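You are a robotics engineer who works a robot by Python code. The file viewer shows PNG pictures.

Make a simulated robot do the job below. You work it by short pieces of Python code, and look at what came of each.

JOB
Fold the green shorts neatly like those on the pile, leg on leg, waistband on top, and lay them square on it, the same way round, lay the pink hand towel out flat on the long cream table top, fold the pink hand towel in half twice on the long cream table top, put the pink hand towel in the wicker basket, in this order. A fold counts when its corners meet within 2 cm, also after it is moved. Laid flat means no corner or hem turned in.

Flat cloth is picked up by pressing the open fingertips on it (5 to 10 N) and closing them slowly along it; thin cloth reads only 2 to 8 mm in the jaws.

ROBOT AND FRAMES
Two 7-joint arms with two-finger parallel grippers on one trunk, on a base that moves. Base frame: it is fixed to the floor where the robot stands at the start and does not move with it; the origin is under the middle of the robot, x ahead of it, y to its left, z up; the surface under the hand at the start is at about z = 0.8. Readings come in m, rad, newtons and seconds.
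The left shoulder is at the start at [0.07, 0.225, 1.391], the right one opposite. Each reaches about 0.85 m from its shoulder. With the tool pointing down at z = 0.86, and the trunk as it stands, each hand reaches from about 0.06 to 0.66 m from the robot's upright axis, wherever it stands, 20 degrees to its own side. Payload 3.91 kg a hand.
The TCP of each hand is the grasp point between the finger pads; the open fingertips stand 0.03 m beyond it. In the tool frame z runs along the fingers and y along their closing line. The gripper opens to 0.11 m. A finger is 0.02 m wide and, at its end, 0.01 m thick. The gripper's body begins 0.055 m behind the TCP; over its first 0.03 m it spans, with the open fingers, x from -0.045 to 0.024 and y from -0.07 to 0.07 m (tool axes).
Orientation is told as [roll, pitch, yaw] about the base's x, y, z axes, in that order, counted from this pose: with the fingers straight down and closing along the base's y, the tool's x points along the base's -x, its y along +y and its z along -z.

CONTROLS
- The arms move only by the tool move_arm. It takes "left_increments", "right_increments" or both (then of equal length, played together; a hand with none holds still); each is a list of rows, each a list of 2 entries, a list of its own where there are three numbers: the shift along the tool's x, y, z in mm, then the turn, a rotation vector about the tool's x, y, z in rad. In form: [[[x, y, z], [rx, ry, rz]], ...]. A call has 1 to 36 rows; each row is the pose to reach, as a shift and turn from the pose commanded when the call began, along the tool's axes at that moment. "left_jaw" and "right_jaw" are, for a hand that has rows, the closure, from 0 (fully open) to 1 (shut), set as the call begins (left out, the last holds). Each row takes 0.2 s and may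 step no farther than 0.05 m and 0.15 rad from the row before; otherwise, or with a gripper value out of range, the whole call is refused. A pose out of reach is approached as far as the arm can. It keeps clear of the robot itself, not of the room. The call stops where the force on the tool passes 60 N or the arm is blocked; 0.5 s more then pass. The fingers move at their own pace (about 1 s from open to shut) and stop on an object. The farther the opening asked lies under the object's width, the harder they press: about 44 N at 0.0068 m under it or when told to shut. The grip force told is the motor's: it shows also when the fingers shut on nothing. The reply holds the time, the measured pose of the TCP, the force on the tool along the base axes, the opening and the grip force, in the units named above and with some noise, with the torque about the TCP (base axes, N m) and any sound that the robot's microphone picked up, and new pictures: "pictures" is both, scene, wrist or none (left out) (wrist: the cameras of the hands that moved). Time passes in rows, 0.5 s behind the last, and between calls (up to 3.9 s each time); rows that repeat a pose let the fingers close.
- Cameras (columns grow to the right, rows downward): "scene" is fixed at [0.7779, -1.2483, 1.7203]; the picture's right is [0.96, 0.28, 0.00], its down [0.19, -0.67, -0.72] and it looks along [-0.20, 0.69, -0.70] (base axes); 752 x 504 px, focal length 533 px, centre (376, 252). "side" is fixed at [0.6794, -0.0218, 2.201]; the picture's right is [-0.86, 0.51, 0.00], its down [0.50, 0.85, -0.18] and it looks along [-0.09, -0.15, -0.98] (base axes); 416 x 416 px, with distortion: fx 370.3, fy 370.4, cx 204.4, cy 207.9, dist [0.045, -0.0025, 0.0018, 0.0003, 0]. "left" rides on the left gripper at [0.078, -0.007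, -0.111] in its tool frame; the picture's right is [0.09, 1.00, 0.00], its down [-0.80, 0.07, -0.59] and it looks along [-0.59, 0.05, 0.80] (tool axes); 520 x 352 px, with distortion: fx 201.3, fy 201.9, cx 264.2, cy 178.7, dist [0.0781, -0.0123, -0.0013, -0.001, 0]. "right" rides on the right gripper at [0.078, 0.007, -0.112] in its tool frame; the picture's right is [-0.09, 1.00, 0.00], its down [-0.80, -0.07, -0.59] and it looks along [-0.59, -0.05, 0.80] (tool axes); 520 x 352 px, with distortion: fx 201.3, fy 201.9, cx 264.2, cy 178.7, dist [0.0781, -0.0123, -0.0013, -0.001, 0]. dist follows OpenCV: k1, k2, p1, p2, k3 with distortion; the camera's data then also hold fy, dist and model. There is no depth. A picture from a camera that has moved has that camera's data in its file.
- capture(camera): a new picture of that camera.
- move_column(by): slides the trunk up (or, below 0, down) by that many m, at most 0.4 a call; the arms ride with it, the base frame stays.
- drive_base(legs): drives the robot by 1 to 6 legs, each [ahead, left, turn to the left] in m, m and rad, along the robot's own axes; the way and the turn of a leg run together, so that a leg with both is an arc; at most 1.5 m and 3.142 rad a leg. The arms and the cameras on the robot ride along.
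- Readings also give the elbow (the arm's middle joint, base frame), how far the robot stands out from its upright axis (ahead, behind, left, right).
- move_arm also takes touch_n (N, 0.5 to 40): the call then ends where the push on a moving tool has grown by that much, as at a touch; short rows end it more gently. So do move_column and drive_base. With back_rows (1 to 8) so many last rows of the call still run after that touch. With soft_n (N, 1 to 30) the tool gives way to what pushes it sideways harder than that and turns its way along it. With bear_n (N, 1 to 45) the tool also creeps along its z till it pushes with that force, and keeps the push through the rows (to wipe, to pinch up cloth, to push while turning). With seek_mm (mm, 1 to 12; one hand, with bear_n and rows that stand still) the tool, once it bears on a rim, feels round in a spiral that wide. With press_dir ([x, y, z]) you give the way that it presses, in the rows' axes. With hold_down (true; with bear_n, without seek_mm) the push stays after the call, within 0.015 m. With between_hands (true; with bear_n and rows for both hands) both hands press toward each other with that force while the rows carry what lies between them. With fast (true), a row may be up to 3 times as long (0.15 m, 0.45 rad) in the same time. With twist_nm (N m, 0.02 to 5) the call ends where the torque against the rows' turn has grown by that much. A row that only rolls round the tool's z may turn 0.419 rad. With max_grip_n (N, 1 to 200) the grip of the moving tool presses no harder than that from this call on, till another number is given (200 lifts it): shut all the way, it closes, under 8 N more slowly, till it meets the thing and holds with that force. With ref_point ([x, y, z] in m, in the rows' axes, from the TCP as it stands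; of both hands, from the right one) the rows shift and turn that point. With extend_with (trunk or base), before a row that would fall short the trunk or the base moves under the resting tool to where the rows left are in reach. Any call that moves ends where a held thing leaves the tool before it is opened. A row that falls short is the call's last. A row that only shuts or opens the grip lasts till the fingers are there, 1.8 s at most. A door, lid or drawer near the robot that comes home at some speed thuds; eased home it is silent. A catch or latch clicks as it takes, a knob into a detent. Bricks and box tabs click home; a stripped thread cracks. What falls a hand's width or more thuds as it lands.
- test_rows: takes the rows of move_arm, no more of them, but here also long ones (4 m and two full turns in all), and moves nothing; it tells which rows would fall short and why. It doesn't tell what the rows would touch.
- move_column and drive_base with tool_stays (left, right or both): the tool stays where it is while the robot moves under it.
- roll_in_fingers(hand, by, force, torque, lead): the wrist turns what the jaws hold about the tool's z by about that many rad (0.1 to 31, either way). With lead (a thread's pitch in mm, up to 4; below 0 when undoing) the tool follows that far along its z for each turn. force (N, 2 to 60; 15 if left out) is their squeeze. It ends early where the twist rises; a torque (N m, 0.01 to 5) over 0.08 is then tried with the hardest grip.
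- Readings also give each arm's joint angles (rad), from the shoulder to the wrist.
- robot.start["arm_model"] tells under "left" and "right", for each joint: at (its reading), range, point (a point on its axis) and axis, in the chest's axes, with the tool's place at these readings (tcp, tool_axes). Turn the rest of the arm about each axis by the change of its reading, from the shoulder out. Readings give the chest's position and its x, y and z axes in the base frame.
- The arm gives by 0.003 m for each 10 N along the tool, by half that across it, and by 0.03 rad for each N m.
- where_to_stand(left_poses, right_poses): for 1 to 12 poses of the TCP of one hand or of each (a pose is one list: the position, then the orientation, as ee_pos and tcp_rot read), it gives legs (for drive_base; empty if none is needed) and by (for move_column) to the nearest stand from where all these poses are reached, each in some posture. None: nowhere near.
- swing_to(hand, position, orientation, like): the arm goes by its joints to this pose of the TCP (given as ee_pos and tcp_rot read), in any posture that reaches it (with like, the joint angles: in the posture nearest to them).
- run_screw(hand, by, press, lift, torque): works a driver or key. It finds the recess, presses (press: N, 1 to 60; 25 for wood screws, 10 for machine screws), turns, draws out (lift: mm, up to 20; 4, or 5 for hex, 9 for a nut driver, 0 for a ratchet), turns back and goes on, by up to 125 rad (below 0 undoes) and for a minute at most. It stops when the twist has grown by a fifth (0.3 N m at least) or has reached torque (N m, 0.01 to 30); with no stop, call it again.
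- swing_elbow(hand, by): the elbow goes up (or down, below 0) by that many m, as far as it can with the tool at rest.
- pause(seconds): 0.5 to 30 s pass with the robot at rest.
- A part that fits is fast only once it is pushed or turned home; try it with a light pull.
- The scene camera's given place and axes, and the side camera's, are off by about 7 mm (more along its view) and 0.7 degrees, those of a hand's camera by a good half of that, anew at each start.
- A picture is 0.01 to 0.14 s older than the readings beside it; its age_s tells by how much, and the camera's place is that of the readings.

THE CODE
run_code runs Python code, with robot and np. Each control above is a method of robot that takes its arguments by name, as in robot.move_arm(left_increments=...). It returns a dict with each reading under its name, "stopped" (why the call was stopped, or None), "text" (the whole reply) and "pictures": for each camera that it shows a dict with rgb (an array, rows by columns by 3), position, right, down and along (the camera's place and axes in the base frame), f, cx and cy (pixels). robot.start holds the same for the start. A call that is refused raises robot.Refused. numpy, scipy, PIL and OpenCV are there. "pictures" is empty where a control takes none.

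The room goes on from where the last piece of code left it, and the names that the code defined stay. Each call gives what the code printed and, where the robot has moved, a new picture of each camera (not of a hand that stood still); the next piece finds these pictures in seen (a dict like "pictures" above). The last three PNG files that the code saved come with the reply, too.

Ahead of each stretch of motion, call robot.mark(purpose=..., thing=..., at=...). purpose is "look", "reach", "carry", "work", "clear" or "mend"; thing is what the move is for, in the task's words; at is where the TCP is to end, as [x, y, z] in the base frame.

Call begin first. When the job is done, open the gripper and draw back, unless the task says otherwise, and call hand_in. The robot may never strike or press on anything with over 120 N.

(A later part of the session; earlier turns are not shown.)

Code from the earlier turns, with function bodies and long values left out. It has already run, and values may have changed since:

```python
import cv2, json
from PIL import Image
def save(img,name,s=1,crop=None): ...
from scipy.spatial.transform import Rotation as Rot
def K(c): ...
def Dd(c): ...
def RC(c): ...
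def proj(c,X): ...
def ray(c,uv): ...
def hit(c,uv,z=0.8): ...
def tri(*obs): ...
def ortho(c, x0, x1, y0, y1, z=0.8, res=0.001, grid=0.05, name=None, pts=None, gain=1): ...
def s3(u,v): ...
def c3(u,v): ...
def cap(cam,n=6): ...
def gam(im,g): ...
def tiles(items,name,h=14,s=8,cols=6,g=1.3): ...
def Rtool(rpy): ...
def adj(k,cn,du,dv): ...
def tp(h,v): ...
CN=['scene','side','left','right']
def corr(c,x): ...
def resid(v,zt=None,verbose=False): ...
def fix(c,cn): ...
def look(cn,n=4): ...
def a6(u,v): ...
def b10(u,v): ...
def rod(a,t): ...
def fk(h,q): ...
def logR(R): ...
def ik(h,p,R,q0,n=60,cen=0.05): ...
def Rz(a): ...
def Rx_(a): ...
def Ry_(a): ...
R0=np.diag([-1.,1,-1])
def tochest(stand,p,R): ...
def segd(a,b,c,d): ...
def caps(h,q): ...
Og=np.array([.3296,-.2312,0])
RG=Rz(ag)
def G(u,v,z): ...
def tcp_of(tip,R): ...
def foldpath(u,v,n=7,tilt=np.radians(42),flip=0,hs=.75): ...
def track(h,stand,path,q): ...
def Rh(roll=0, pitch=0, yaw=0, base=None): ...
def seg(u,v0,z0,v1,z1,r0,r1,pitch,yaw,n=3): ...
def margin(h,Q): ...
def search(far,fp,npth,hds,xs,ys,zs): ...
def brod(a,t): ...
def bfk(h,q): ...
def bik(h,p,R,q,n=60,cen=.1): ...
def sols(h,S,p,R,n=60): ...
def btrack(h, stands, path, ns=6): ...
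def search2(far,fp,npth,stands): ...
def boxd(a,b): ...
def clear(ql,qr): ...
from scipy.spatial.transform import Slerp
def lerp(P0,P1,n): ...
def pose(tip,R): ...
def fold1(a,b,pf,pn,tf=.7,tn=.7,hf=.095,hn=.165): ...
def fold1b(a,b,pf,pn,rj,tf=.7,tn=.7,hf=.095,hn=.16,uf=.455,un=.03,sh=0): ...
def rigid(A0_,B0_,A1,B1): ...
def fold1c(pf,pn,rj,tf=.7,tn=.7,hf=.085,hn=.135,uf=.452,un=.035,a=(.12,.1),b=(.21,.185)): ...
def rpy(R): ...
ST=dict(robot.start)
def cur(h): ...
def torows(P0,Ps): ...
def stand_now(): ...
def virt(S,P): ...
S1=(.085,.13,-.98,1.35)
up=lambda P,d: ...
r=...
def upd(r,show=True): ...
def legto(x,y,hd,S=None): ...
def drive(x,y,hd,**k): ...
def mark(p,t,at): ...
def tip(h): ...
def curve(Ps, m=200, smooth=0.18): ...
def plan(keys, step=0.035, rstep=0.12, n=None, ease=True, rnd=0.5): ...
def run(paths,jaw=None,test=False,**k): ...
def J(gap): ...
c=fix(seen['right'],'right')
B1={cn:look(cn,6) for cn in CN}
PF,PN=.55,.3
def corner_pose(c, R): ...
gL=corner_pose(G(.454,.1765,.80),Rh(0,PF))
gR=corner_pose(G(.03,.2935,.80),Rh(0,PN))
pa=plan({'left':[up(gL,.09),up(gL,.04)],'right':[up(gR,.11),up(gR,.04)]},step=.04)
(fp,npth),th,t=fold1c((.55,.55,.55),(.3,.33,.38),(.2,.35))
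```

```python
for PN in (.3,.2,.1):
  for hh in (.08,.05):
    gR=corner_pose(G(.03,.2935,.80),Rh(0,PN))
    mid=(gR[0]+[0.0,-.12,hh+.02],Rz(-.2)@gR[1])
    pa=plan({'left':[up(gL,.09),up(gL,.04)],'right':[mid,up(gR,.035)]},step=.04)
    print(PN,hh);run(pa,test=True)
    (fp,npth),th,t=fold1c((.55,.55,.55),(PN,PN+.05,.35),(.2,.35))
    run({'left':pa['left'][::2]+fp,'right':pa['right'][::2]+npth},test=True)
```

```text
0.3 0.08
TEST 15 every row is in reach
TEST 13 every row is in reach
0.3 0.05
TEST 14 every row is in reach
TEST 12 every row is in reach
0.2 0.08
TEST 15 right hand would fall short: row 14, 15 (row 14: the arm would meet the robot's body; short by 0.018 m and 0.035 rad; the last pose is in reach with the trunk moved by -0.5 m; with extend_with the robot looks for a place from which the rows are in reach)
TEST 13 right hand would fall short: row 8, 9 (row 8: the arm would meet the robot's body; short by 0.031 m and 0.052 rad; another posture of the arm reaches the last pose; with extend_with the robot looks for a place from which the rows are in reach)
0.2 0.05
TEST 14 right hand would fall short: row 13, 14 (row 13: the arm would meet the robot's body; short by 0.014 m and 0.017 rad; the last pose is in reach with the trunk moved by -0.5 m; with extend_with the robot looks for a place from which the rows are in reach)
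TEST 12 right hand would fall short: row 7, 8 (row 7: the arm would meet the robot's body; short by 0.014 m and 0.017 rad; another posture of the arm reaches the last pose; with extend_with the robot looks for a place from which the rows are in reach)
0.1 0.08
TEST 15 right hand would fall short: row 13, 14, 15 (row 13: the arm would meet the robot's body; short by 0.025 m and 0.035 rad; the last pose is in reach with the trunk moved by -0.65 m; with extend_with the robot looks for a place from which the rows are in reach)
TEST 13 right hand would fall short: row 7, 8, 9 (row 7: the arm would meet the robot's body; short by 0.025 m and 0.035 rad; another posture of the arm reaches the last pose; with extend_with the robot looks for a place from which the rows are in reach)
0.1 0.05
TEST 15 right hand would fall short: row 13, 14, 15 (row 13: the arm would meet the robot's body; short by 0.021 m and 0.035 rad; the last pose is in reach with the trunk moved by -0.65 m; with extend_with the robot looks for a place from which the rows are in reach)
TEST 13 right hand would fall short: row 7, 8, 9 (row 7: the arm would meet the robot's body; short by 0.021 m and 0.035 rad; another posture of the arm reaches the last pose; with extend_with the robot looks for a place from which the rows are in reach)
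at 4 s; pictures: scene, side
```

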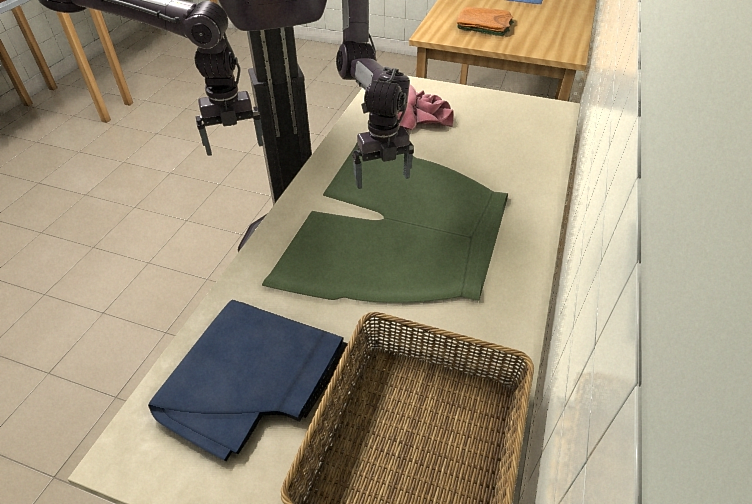

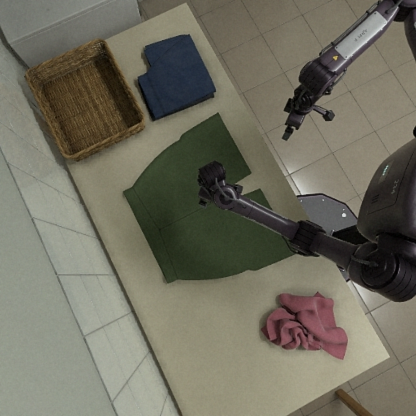

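```python
PN=.42
gR=corner_pose(G(.03,.2935,.80),Rh(0,PN))
mid=(gR[0]+[0.0,-.12,.09],Rz(-.2)@gR[1])
pa=plan({'left':[up(gL,.09),up(gL,.04)],'right':[mid,up(gR,.035)]},step=.04)
(fp,npth),th,t=fold1c((.55,.55,.55),(PN,PN,PN),(.2,.35))
ok=run(pa,test=True) and run({'left':pa['left'][::2]+fp,'right':pa['right'][::2]+npth},test=True)
if ok:
    mark('reach','green shorts',gL[0]);run(pa,jaw={'left':J(.054),'right':J(.054)})
    Bc={cn:look(cn,3) for cn in CN}
    def marks(c,pts,name,s=2.5,g=1.3,crop=None):
        im=cv2.resize(gam(c['rgb'],g),None,fx=s,fy=s,interpolation=cv2.INTER_CUBIC)
        for p in pts:
            u=(proj(c,p)+.5)*s-.5;cv2.circle(im,(int(round(u[0])),int(round(u[1]))),4,(255,0,0),1)
        if crop: im=im[int(crop[1]*s):int(crop[3]*s),int(crop[0]*s):int(crop[2]*s)]
        Image.fromarray(im).save(name)
    marks(Bc['left'],[G(.454,.2035,.80),G(.454,.1495,.803),(.8157,-.066,.8174)],'a.png')
    marks(Bc['right'],[G(.03,.3205,.80),G(.03,.2665,.803),(.3478,.0835,.8059)],'b.png')
```

```text
TEST 15 every row is in reach
TEST 13 every row is in reach
t 8.3 stopped: None base [0.0957, 0.1243, -0.966] chest z 1.3365
  left [0.7853, -0.0791, 0.8712] [0.003, -0.548, -0.059] F [-1.9, 2.6, 0.5] gap 0.0545 0.1 q [0.199, 0.513, -0.124, 1.333, -0.161, -1.175, 1.183]
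  right [0.3727, 0.0614, 0.8656] [-0.002, -0.422, -0.058] F [1.2, -1.6, -0.5] gap 0.0538 0.1 q [1.007, -0.223, -2.005, 1.604, -0.918, -0.88, 2.276]
  >> ["left joints allow a turn about the tool's z of: [6.109, -2.269]", "right joints allow a turn about the tool's z of: [3.491, -0.349]"]
at 8 s; pictures: scene, right, left, side, a.png, b.png
```

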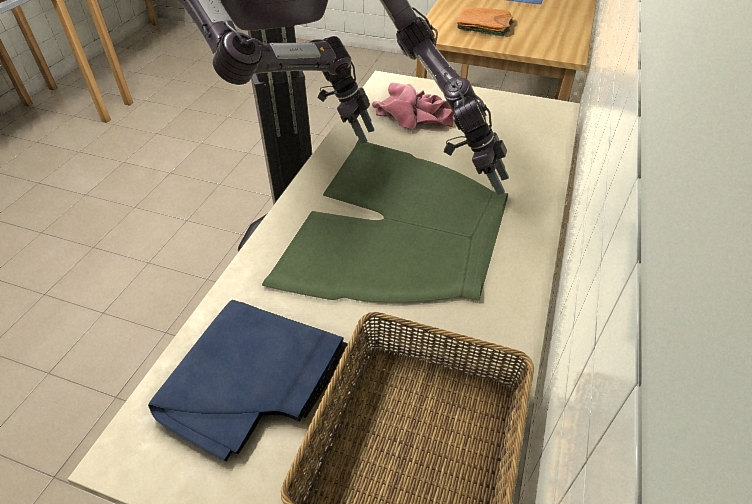

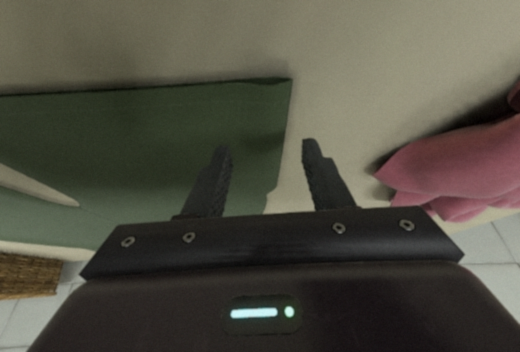

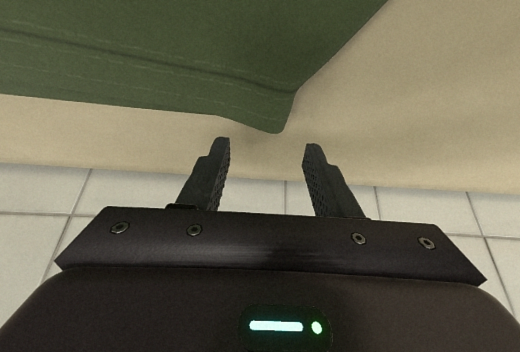

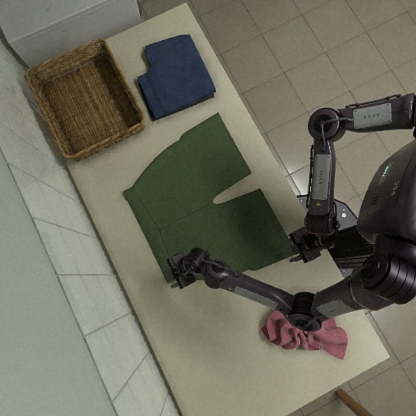

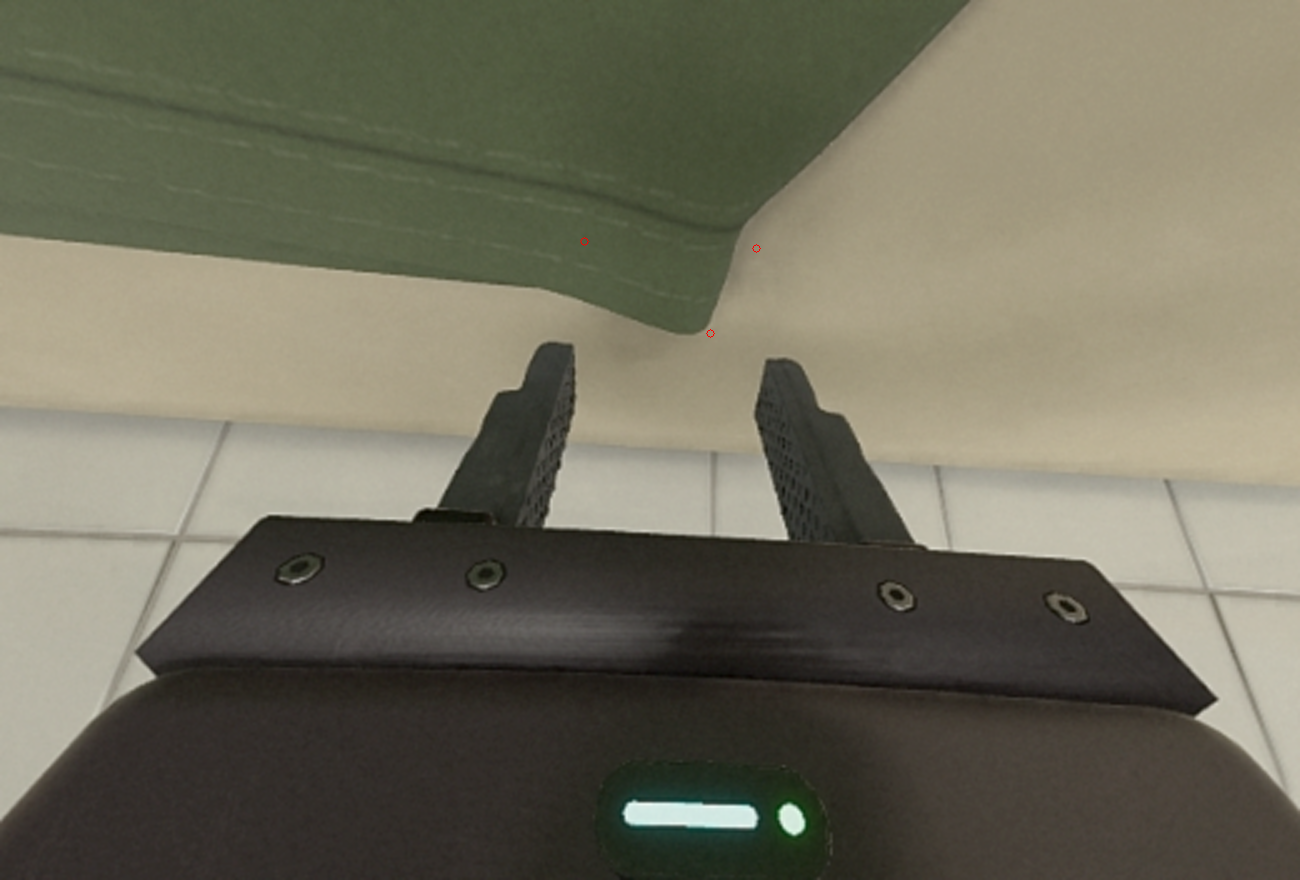

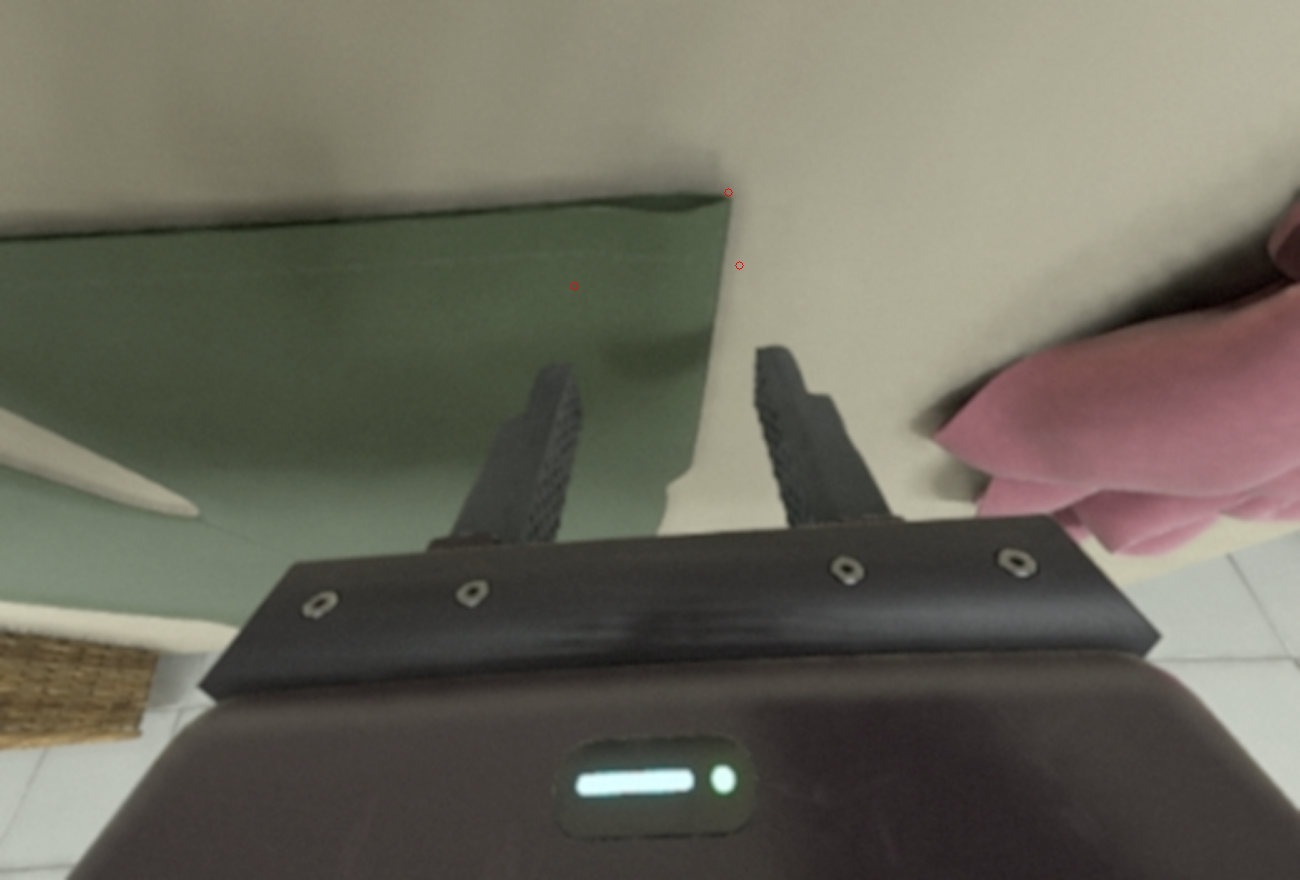

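```python
gL=corner_pose(G(.456,.1755,.80),Rh(0,PF))
mark('reach','green shorts',gL[0])
run(plan({'left':[up(gL,.008)],'right':[up(gR,.008)]},n=3))
def low(h):
    p,R=cur(h);g=ST[h+'_finger_gap']/2
    return min((p+R@[sx*.01,sy,.03])[2] for sx in(-1,1) for sy in(-g-.01,-g,g,g+.01))
def pdir(hs): 
    d=np.mean([cur(h)[1].T@[0,0,-1.] for h in hs],0);return (d/np.linalg.norm(d)).round(4).tolist()
H2=('left','right')
run({h:[cur(h)]*4 for h in H2},bear_n=7,press_dir=pdir(H2))
print([low(h) for h in H2])
```

```text
t 9.3 stopped: None base [0.0957, 0.1243, -0.966] chest z 1.3362
  left [0.788, -0.0813, 0.8385] [-0.005, -0.55, -0.054] F [-1.0, 1.5, 2.0] gap 0.0545 0.0 q [0.23, 0.506, -0.187, 1.22, -0.112, -1.082, 1.185]
  right [0.3732, 0.0604, 0.8395] [-0.002, -0.419, -0.058] F [1.7, -1.2, 0.9] gap 0.0538 0.0 q [0.951, -0.206, -2.037, 1.543, -0.805, -0.885, 2.154]
  >> ["left joints allow a turn about the tool's z of: [6.109, -2.443]", "right joints allow a turn about the tool's z of: [3.491, -0.349]"]
t 10.4 stopped: None base [0.0957, 0.1243, -0.966] chest z 1.3363
  left [0.7885, -0.0811, 0.8338] [-0.005, -0.55, -0.054] F [-1.6, 1.2, 3.6] gap 0.0543 0.0 q [0.237, 0.503, -0.195, 1.199, -0.105, -1.068, 1.183]
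  right [0.3726, 0.0607, 0.8339] [-0.002, -0.421, -0.056] F [1.0, -0.3, 2.9] gap 0.0538 0.1 q [0.948, -0.208, -2.053, 1.529, -0.78, -0.878, 2.14]
  >> ["left joints allow a turn about the tool's z of: [6.109, -2.443]", "right joints allow a turn about the tool's z of: [3.491, -0.349]"]
[np.float64(0.8028393559747831), np.float64(0.8023655438871852)]
at 10 s; pictures: scene, right, left, side
```

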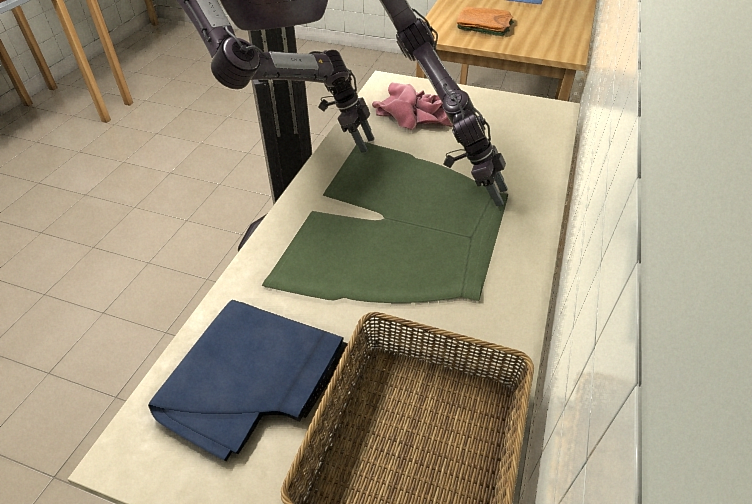

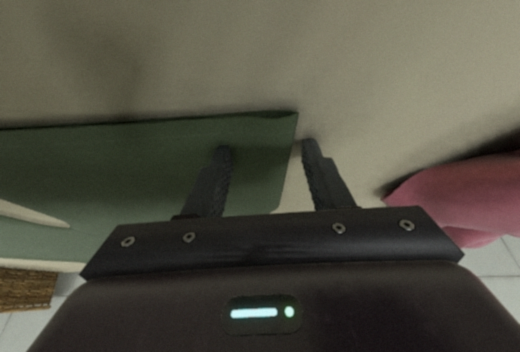

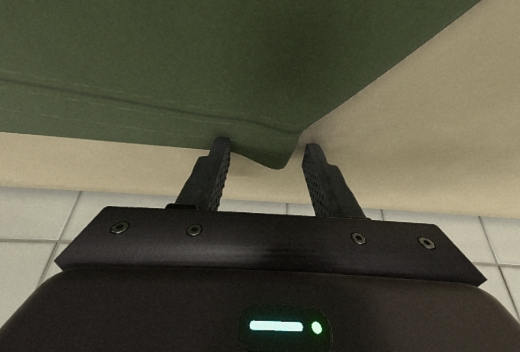

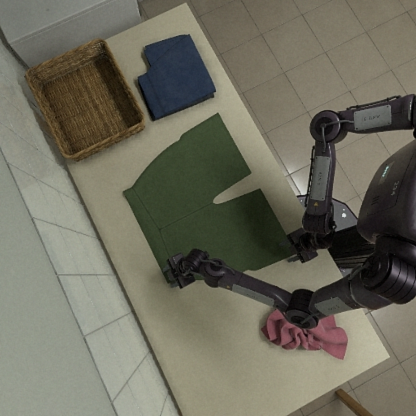

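```python
def shiftrows(h,d,fr=(.4,.8,1,1,1,1)):
    p,R=cur(h);return [(p+np.array(d)*f,R) for f in fr]
vg=RG[:,1];ug=RG[:,0]
mark('reach','green shorts',cur('left')[0]-.02*vg)
run({h:shiftrows(h,-.019*vg) for h in H2},jaw={h:1 for h in H2},bear_n=7,press_dir=pdir(H2))
print([low(h) for h in H2])
def zoomw(name,hs=H2,s=4,g=1.5,crop=(130,40,400,240)):
    L=[]
    for h in hs:
        c=look(h,3);im=gam(c['rgb'],g)[crop[1]:crop[3],crop[0]:crop[2]];L.append(cv2.resize(im,None,fx=s,fy=s,interpolation=cv2.INTER_CUBIC))
    Image.fromarray(np.hstack(L)).save(name)
zoomw('a.png',s=3)
```

```text
t 12.6 stopped: None base [0.0957, 0.1243, -0.966] chest z 1.3363
  left [0.7869, -0.101, 0.8334] [-0.003, -0.553, -0.052] F [-2.4, 1.1, 8.0] gap 0.0041 44.3 q [0.3, 0.48, -0.25, 1.14, -0.07, -1.068, 1.176]
  right [0.3715, 0.0415, 0.8342] [0.003, -0.422, -0.061] F [2.5, -0.6, 6.6] gap 0.0041 7.8 q [0.977, -0.161, -2.051, 1.557, -0.754, -0.855, 2.117]
  >> ["left joints allow a turn about the tool's z of: [6.109, -2.793]", "right joints allow a turn about the tool's z of: [3.491, -0.698]"]
[np.float64(0.802588349730501), np.float64(0.8027031386327268)]
at 13 s; pictures: scene, right, left, side, a.png
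```

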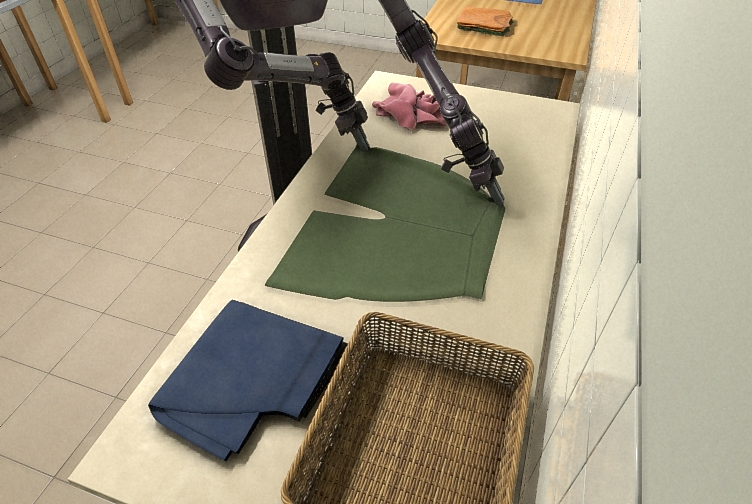

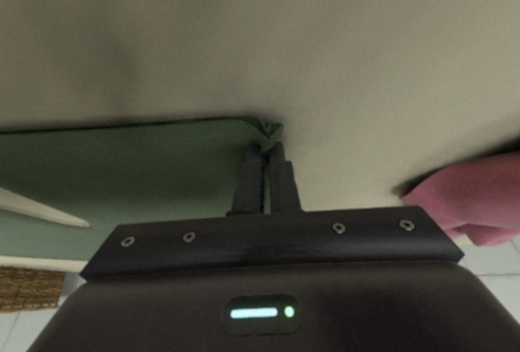

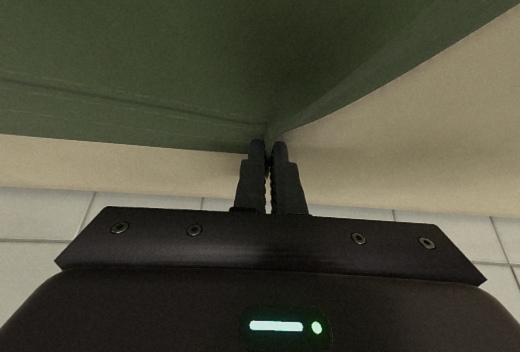

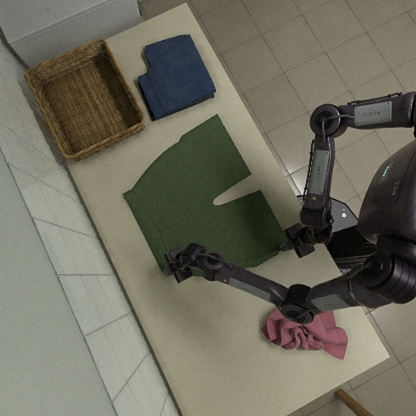

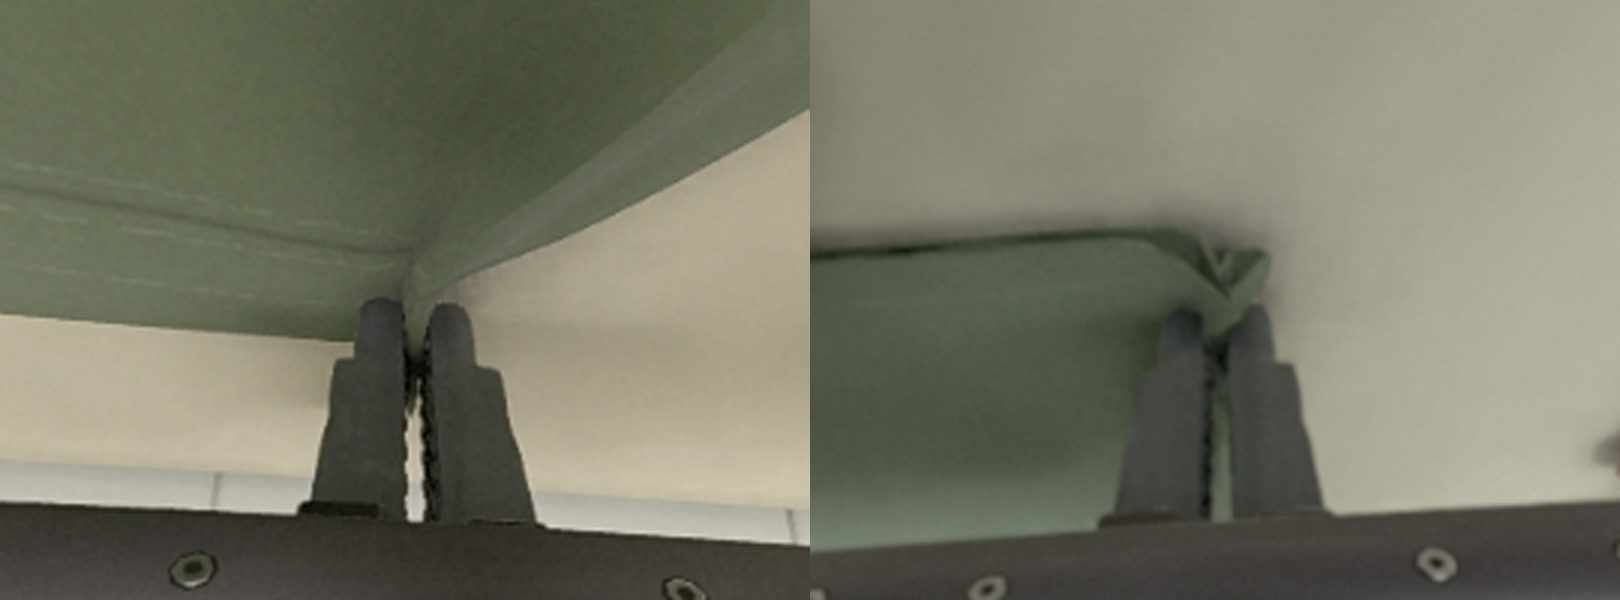

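```python
def toG(p): return RG.T@(np.array(p)-Og)
def gview(name,cams=('side','scene'),z=.805,box=(.25,.87,-.62,.14),res=.001,pts=None,gain=1.4):
    L=[ortho(look(cn,3),*box,z=z,res=res,gain=gain,pts=pts) for cn in cams];Image.fromarray(np.hstack(L)).save(name)
REF=[(.3114,-.5458),(.3273,-.2658),(.3314,-.1973),(.5159,-.2418),(.7456,-.2535),(.7941,-.4524)]
UF,UN=.456,.030
th,Q,t=rigid(G(UF,.115,0),G(UN+.004,.20,0),G(UF,-.085,0),G(UN+.004,-.17,0));print(th)
p1L=corner_pose(G(UF,.115,.885),Rz(-th/2)@Rh(.2,PF));p1R=corner_pose(G(UN+.004,.20,.935),Rz(-th/2)@Rh(.3,PN))
pa=plan({'left':[up(cur('left'),.02),p1L],'right':[(cur('right')[0]+[0,-.004,.03],cur('right')[1]),p1R]},step=.025)
def after(P): return (Q.T@(P[0]-t),Q.T@P[1])
eL=corner_pose(G(UF,-.14,.815),Rh(.7,PF));eR=corner_pose(G(UN,-.26,.815),Rh(.7,PN))
ok=run({'left':pa['left']+[after(eL)],'right':pa['right']+[after(eR)]},test=True)
gview('a.png',pts=REF)
if ok:
    mark('work','green shorts',p1L[0]);run(pa,jaw={h:1 for h in H2})
    gview('b.png',pts=REF)
```

```text
0.3975246031913486
TEST 10 every row is in reach
t 15.2 stopped: None base [0.0957, 0.1243, -0.966] chest z 1.3361
  left [0.7836, -0.1458, 0.9124] [0.232, -0.534, -0.377] F [-1.4, 1.9, 0.8] gap 0.0041 43.9 q [0.447, 0.504, -0.333, 1.229, -0.185, -1.318, 1.031]
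  right [0.3713, -0.0415, 0.9631] [0.323, -0.394, -0.382] F [0.9, -0.8, -2.0] gap 0.0041 7.3 q [1.112, 0.236, -1.676, 1.946, -0.962, -0.634, 2.327]
  >> ["left joints allow a turn about the tool's z of: [5.934, -3.491]", "right joints allow a turn about the tool's z of: [3.142, -4.189]"]
at 15 s; pictures: scene, right, left, side, a.png, b.png
```

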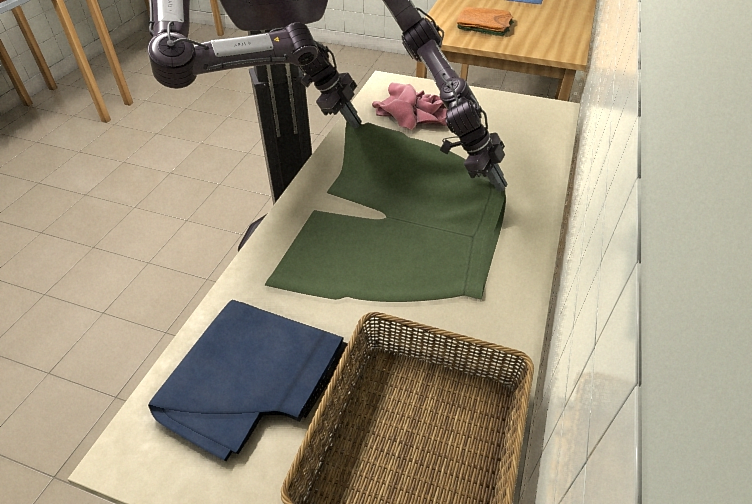

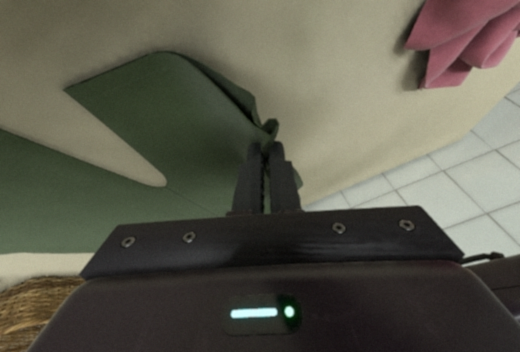

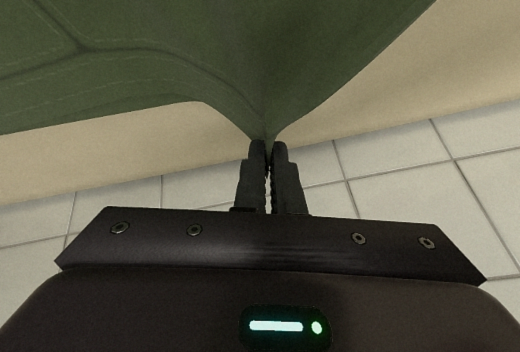

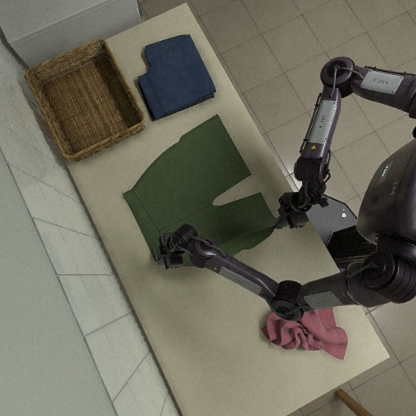

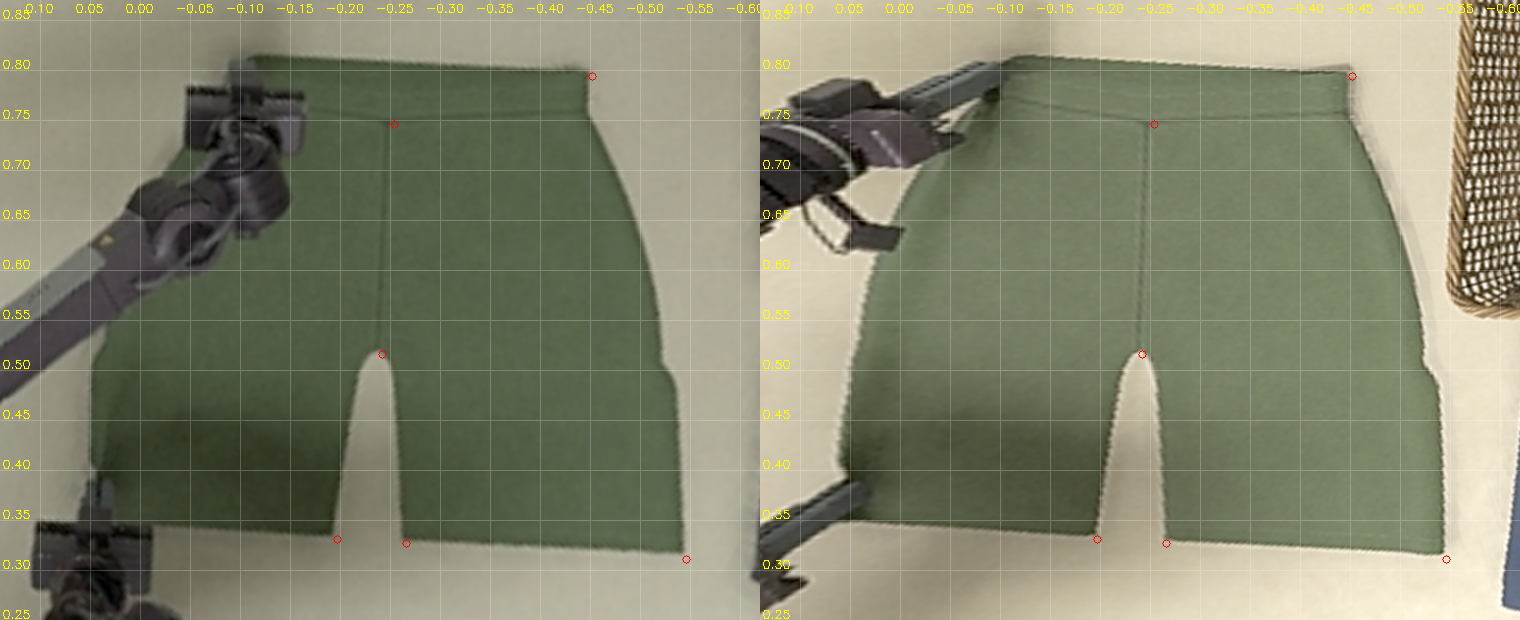

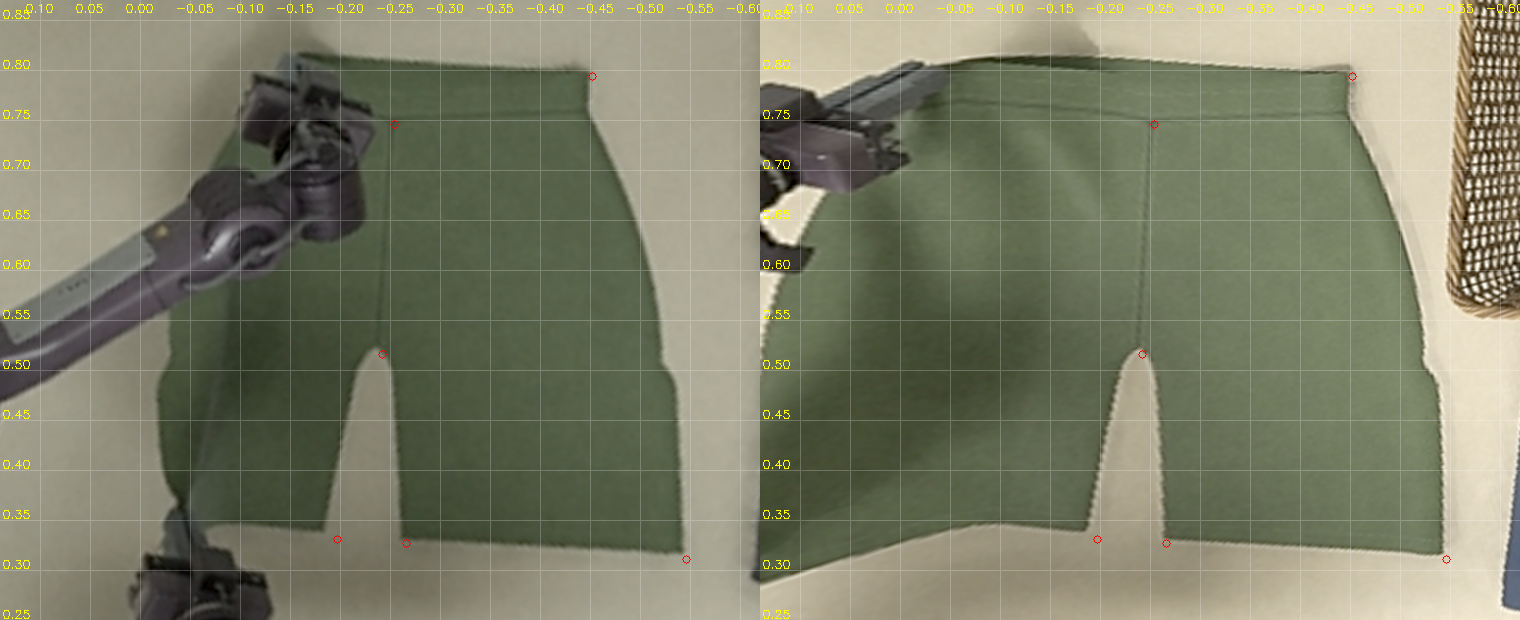

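```python
ag=np.radians(-2.8);Og=np.array([.3335,-.2285,0]);RG=Rz(ag);vg=RG[:,1];ug=RG[:,0]
for p in [(.750,-.248,0),(.520,-.2375,0),(.316,-.543,0),(.798,-.447,0)]: print(toG(p))
def cpt(h):
    p,R=cur(h);x=R[:,0];return p+.03*R[:,2]+.01*x*np.sign(-x[2])*min(1,abs(x[2])/.05)
print(toG(cpt('left')),toG(cpt('right')))
th,Q,t=rigid(cpt('left')*[1,1,0],cpt('right')*[1,1,0],G(UF-.002,-.08,0),G(UN+.004,-.165,0))
x,y,hd=ST['robot x, y, heading'];p2=Q@[x,y,0]+t;print(p2,hd+th)
eL=corner_pose(G(UF-.002,-.14,.815),Rh(.7,PF));eR=corner_pose(G(UN,-.26,.815),Rh(.7,PN))
if run({'left':[after(eL)],'right':[after(eR)]},test=True):
    mark('work','green shorts',Q@cur('left')[0]+t)
    drive(p2[0],p2[1],hd+th)
    print(toG(cpt('left')),toG(cpt('right')))
    REF=[G(0,-.315,0),G(0,-.034,0),G(.187,0,0),G(.417,0,0),G(.476,-.1945,0)]
    gview('a.png',pts=REF)
```

```text
[0.417  0.0009 0.    ]
[0.1867 0.0001 0.    ]
[-0.0021 -0.315   0.    ]
[ 0.4746 -0.1955  0.    ]
[0.4537 0.1091 0.8822] [0.0333 0.1971 0.933 ]
[ 0.0388 -0.3611  0.    ] -0.5600154524515475
TEST 1 every row is in reach
t 18.8 stopped: None base [0.029, -0.3507, -0.572] chest z 1.336
  left [0.7759, -0.3409, 0.9125] [0.234, -0.532, 0.017] F [-2.4, 1.3, 0.5] gap 0.0041 43.6 q [0.447, 0.504, -0.333, 1.229, -0.187, -1.318, 1.03]
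  right [0.3553, -0.4043, 0.9627] [0.325, -0.394, 0.014] F [1.9, 0.0, -1.3] gap 0.0041 7.1 q [1.11, 0.236, -1.677, 1.946, -0.962, -0.634, 2.327]
[ 0.4531 -0.0833  0.8823] [ 0.0314 -0.1649  0.9326]
at 19 s; pictures: scene, right, left, side, a.png
```

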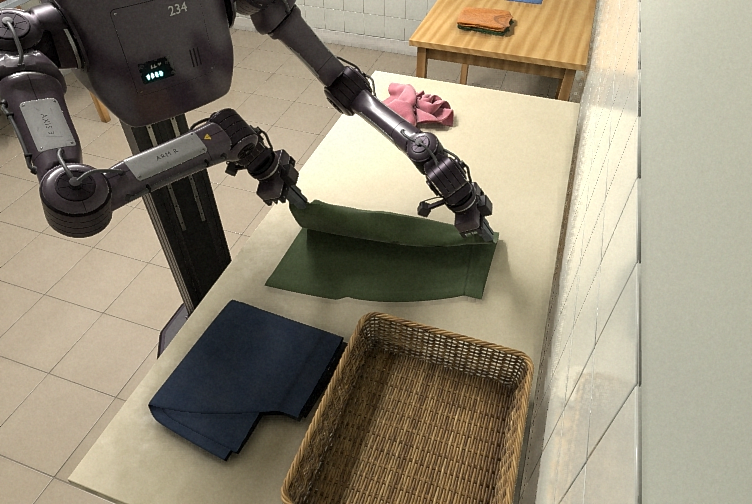

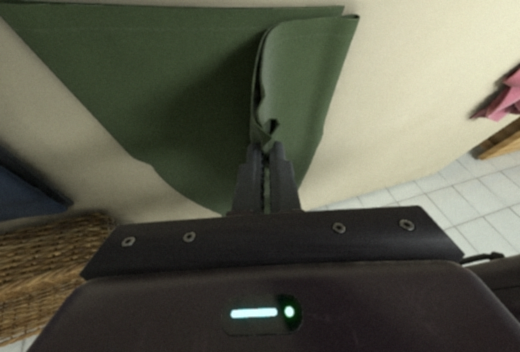

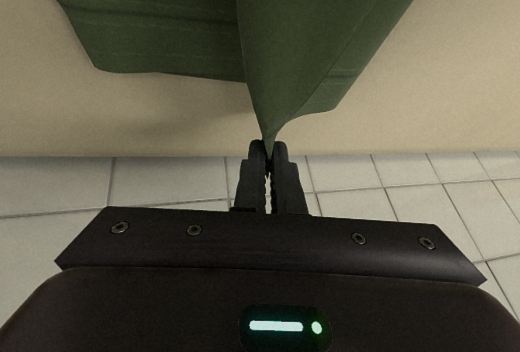

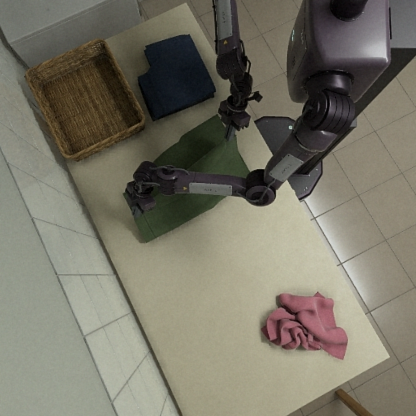

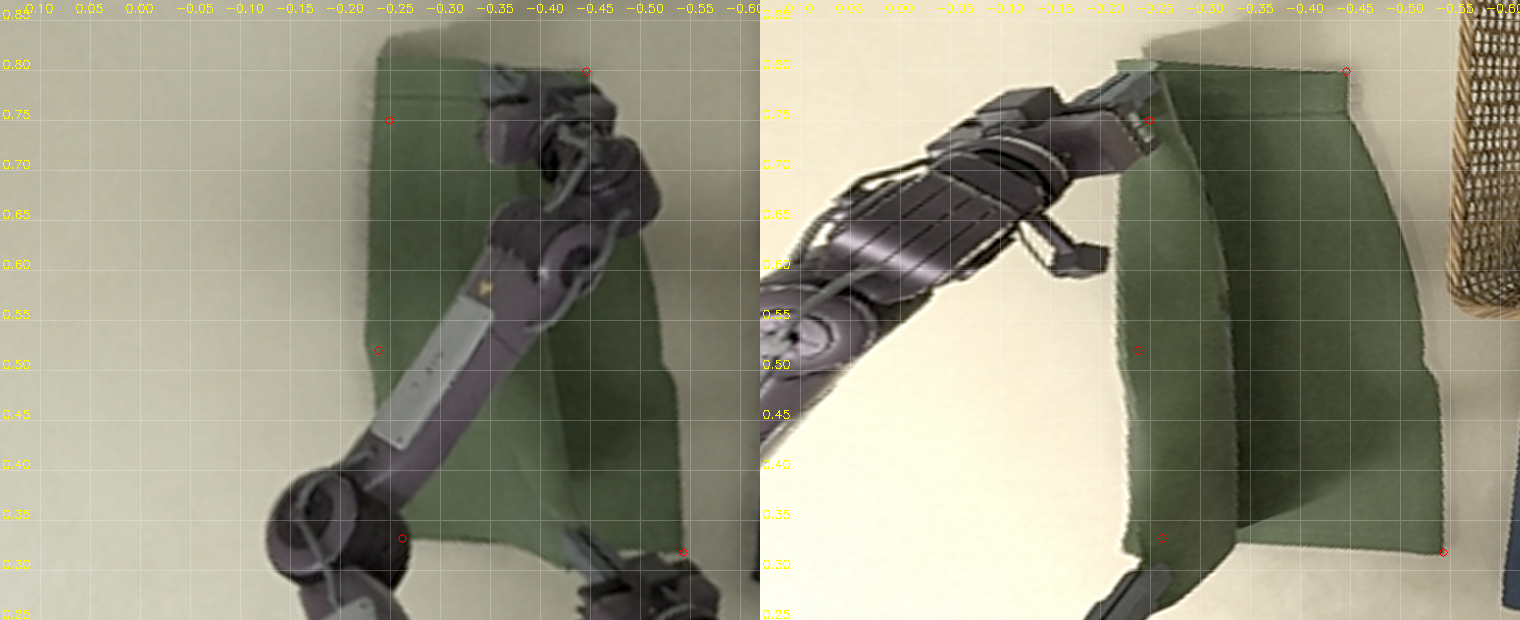

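```python
eL=corner_pose(G(UF-.001,-.143,.820),Rh(.7,PF));eR=corner_pose(G(UN,-.26,.820),Rh(.7,PN))
pa=plan({'left':[eL],'right':[eR]},step=.022,rstep=.08)
if run(pa,test=True):
    mark('work','green shorts',eL[0]);run(pa)
    print(toG(cpt('left')),toG(cpt('right')),[low(h) for h in H2])
    gview('a.png',pts=REF,z=.808);zoomw('b.png',s=2.2,crop=(90,0,440,240))
```

```text
TEST 10 every row is in reach
t 21.4 stopped: None base [0.029, -0.3508, -0.572] chest z 1.3355
  left [0.774, -0.414, 0.8424] [0.78, -0.41, -0.429] F [-3.3, 0.6, 0.7] gap 0.0039 44.5 q [0.894, 0.134, -1.042, 0.325, -0.023, -1.196, 0.942]
  right [0.3462, -0.5101, 0.8439] [0.747, -0.318, -0.326] F [4.5, 0.4, 1.2] gap 0.0041 7.2 q [0.846, 0.649, -1.763, 1.717, -0.314, -0.112, 1.859]
  >> ["left joints allow a turn about the tool's z of: [4.189, -2.269]", "right joints allow a turn about the tool's z of: [2.094, -5.236]"]
[ 0.4562 -0.1439  0.8189] [ 0.0295 -0.2603  0.8199] [np.float64(0.8111464416668529), np.float64(0.8120882576128003)]
at 22 s; pictures: scene, right, left, side, a.png, b.png
```

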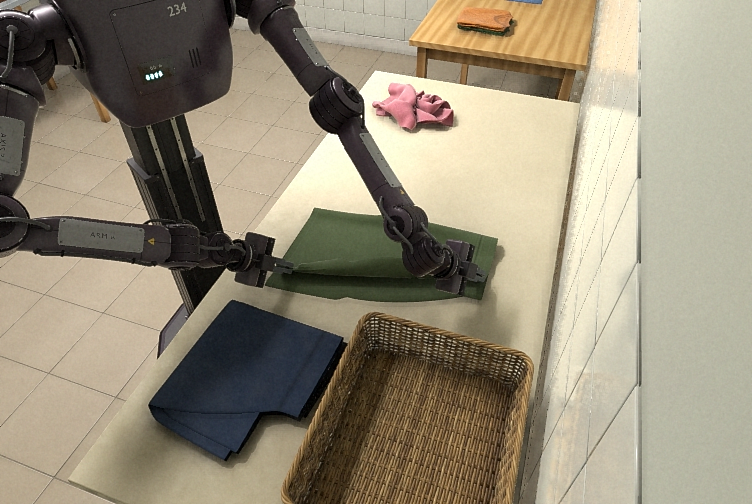

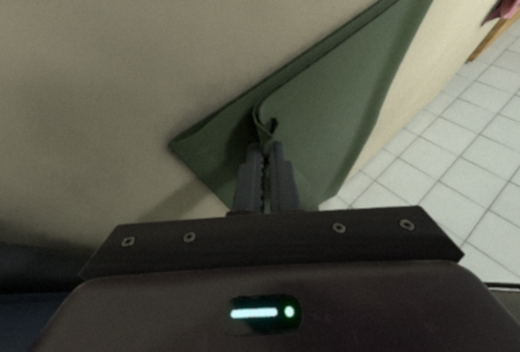

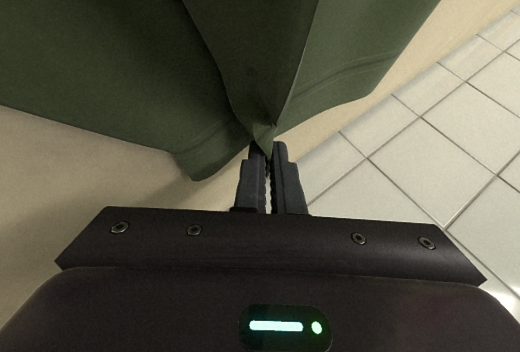

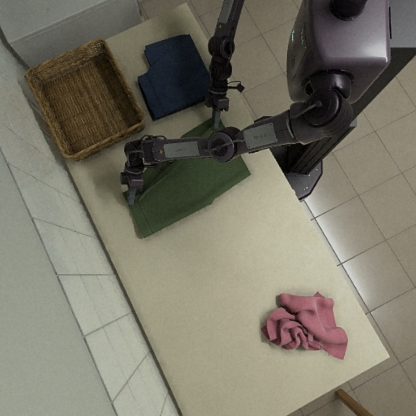

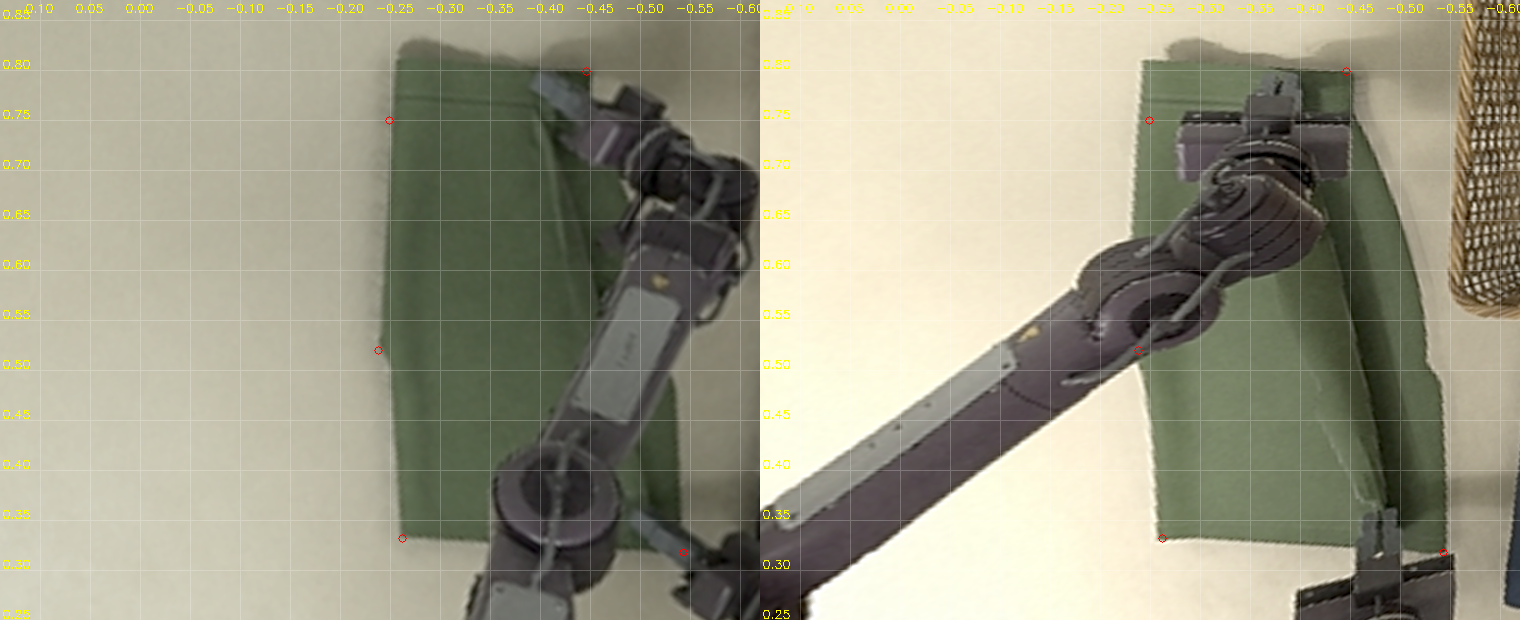

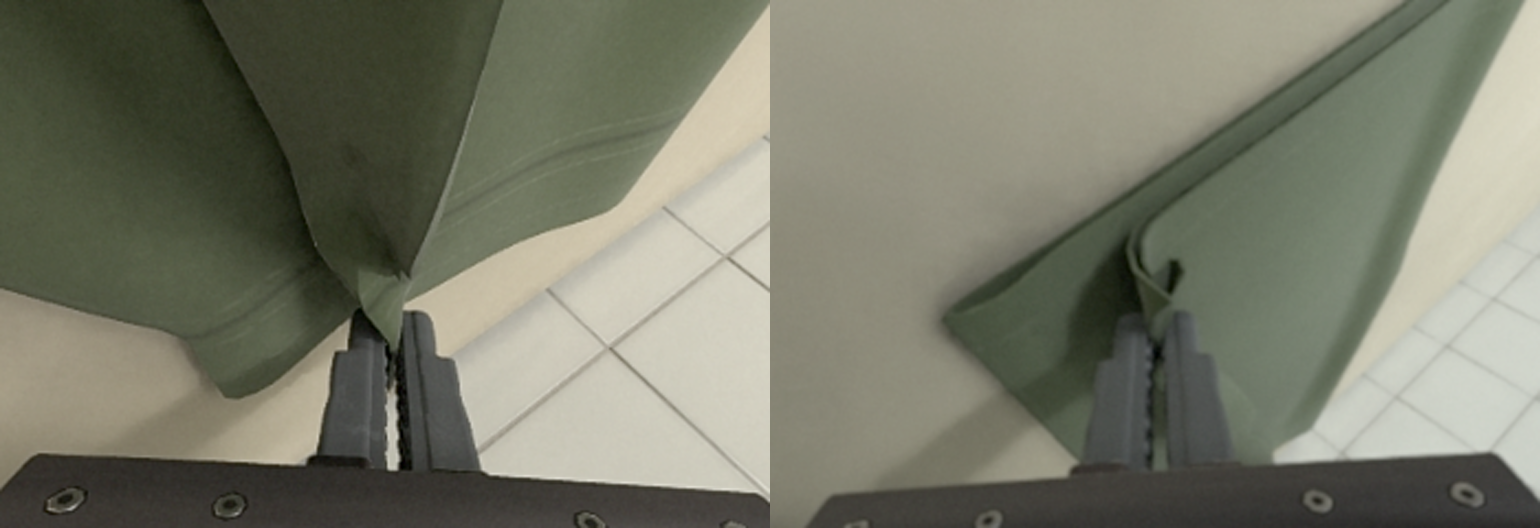

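```python
c1=look('scene',5);c2=look('side',5)
save(gam(c1['rgb'],1.7),'a.png',5,(250,190,520,320))
save(gam(c2['rgb'],1.7),'b.png',8,(110,100,260,245))
save(gam(look('left',4)['rgb'],1.7),'c.png',2.5)
```

```text
at 22 s; pictures: a.png, b.png, c.png
```

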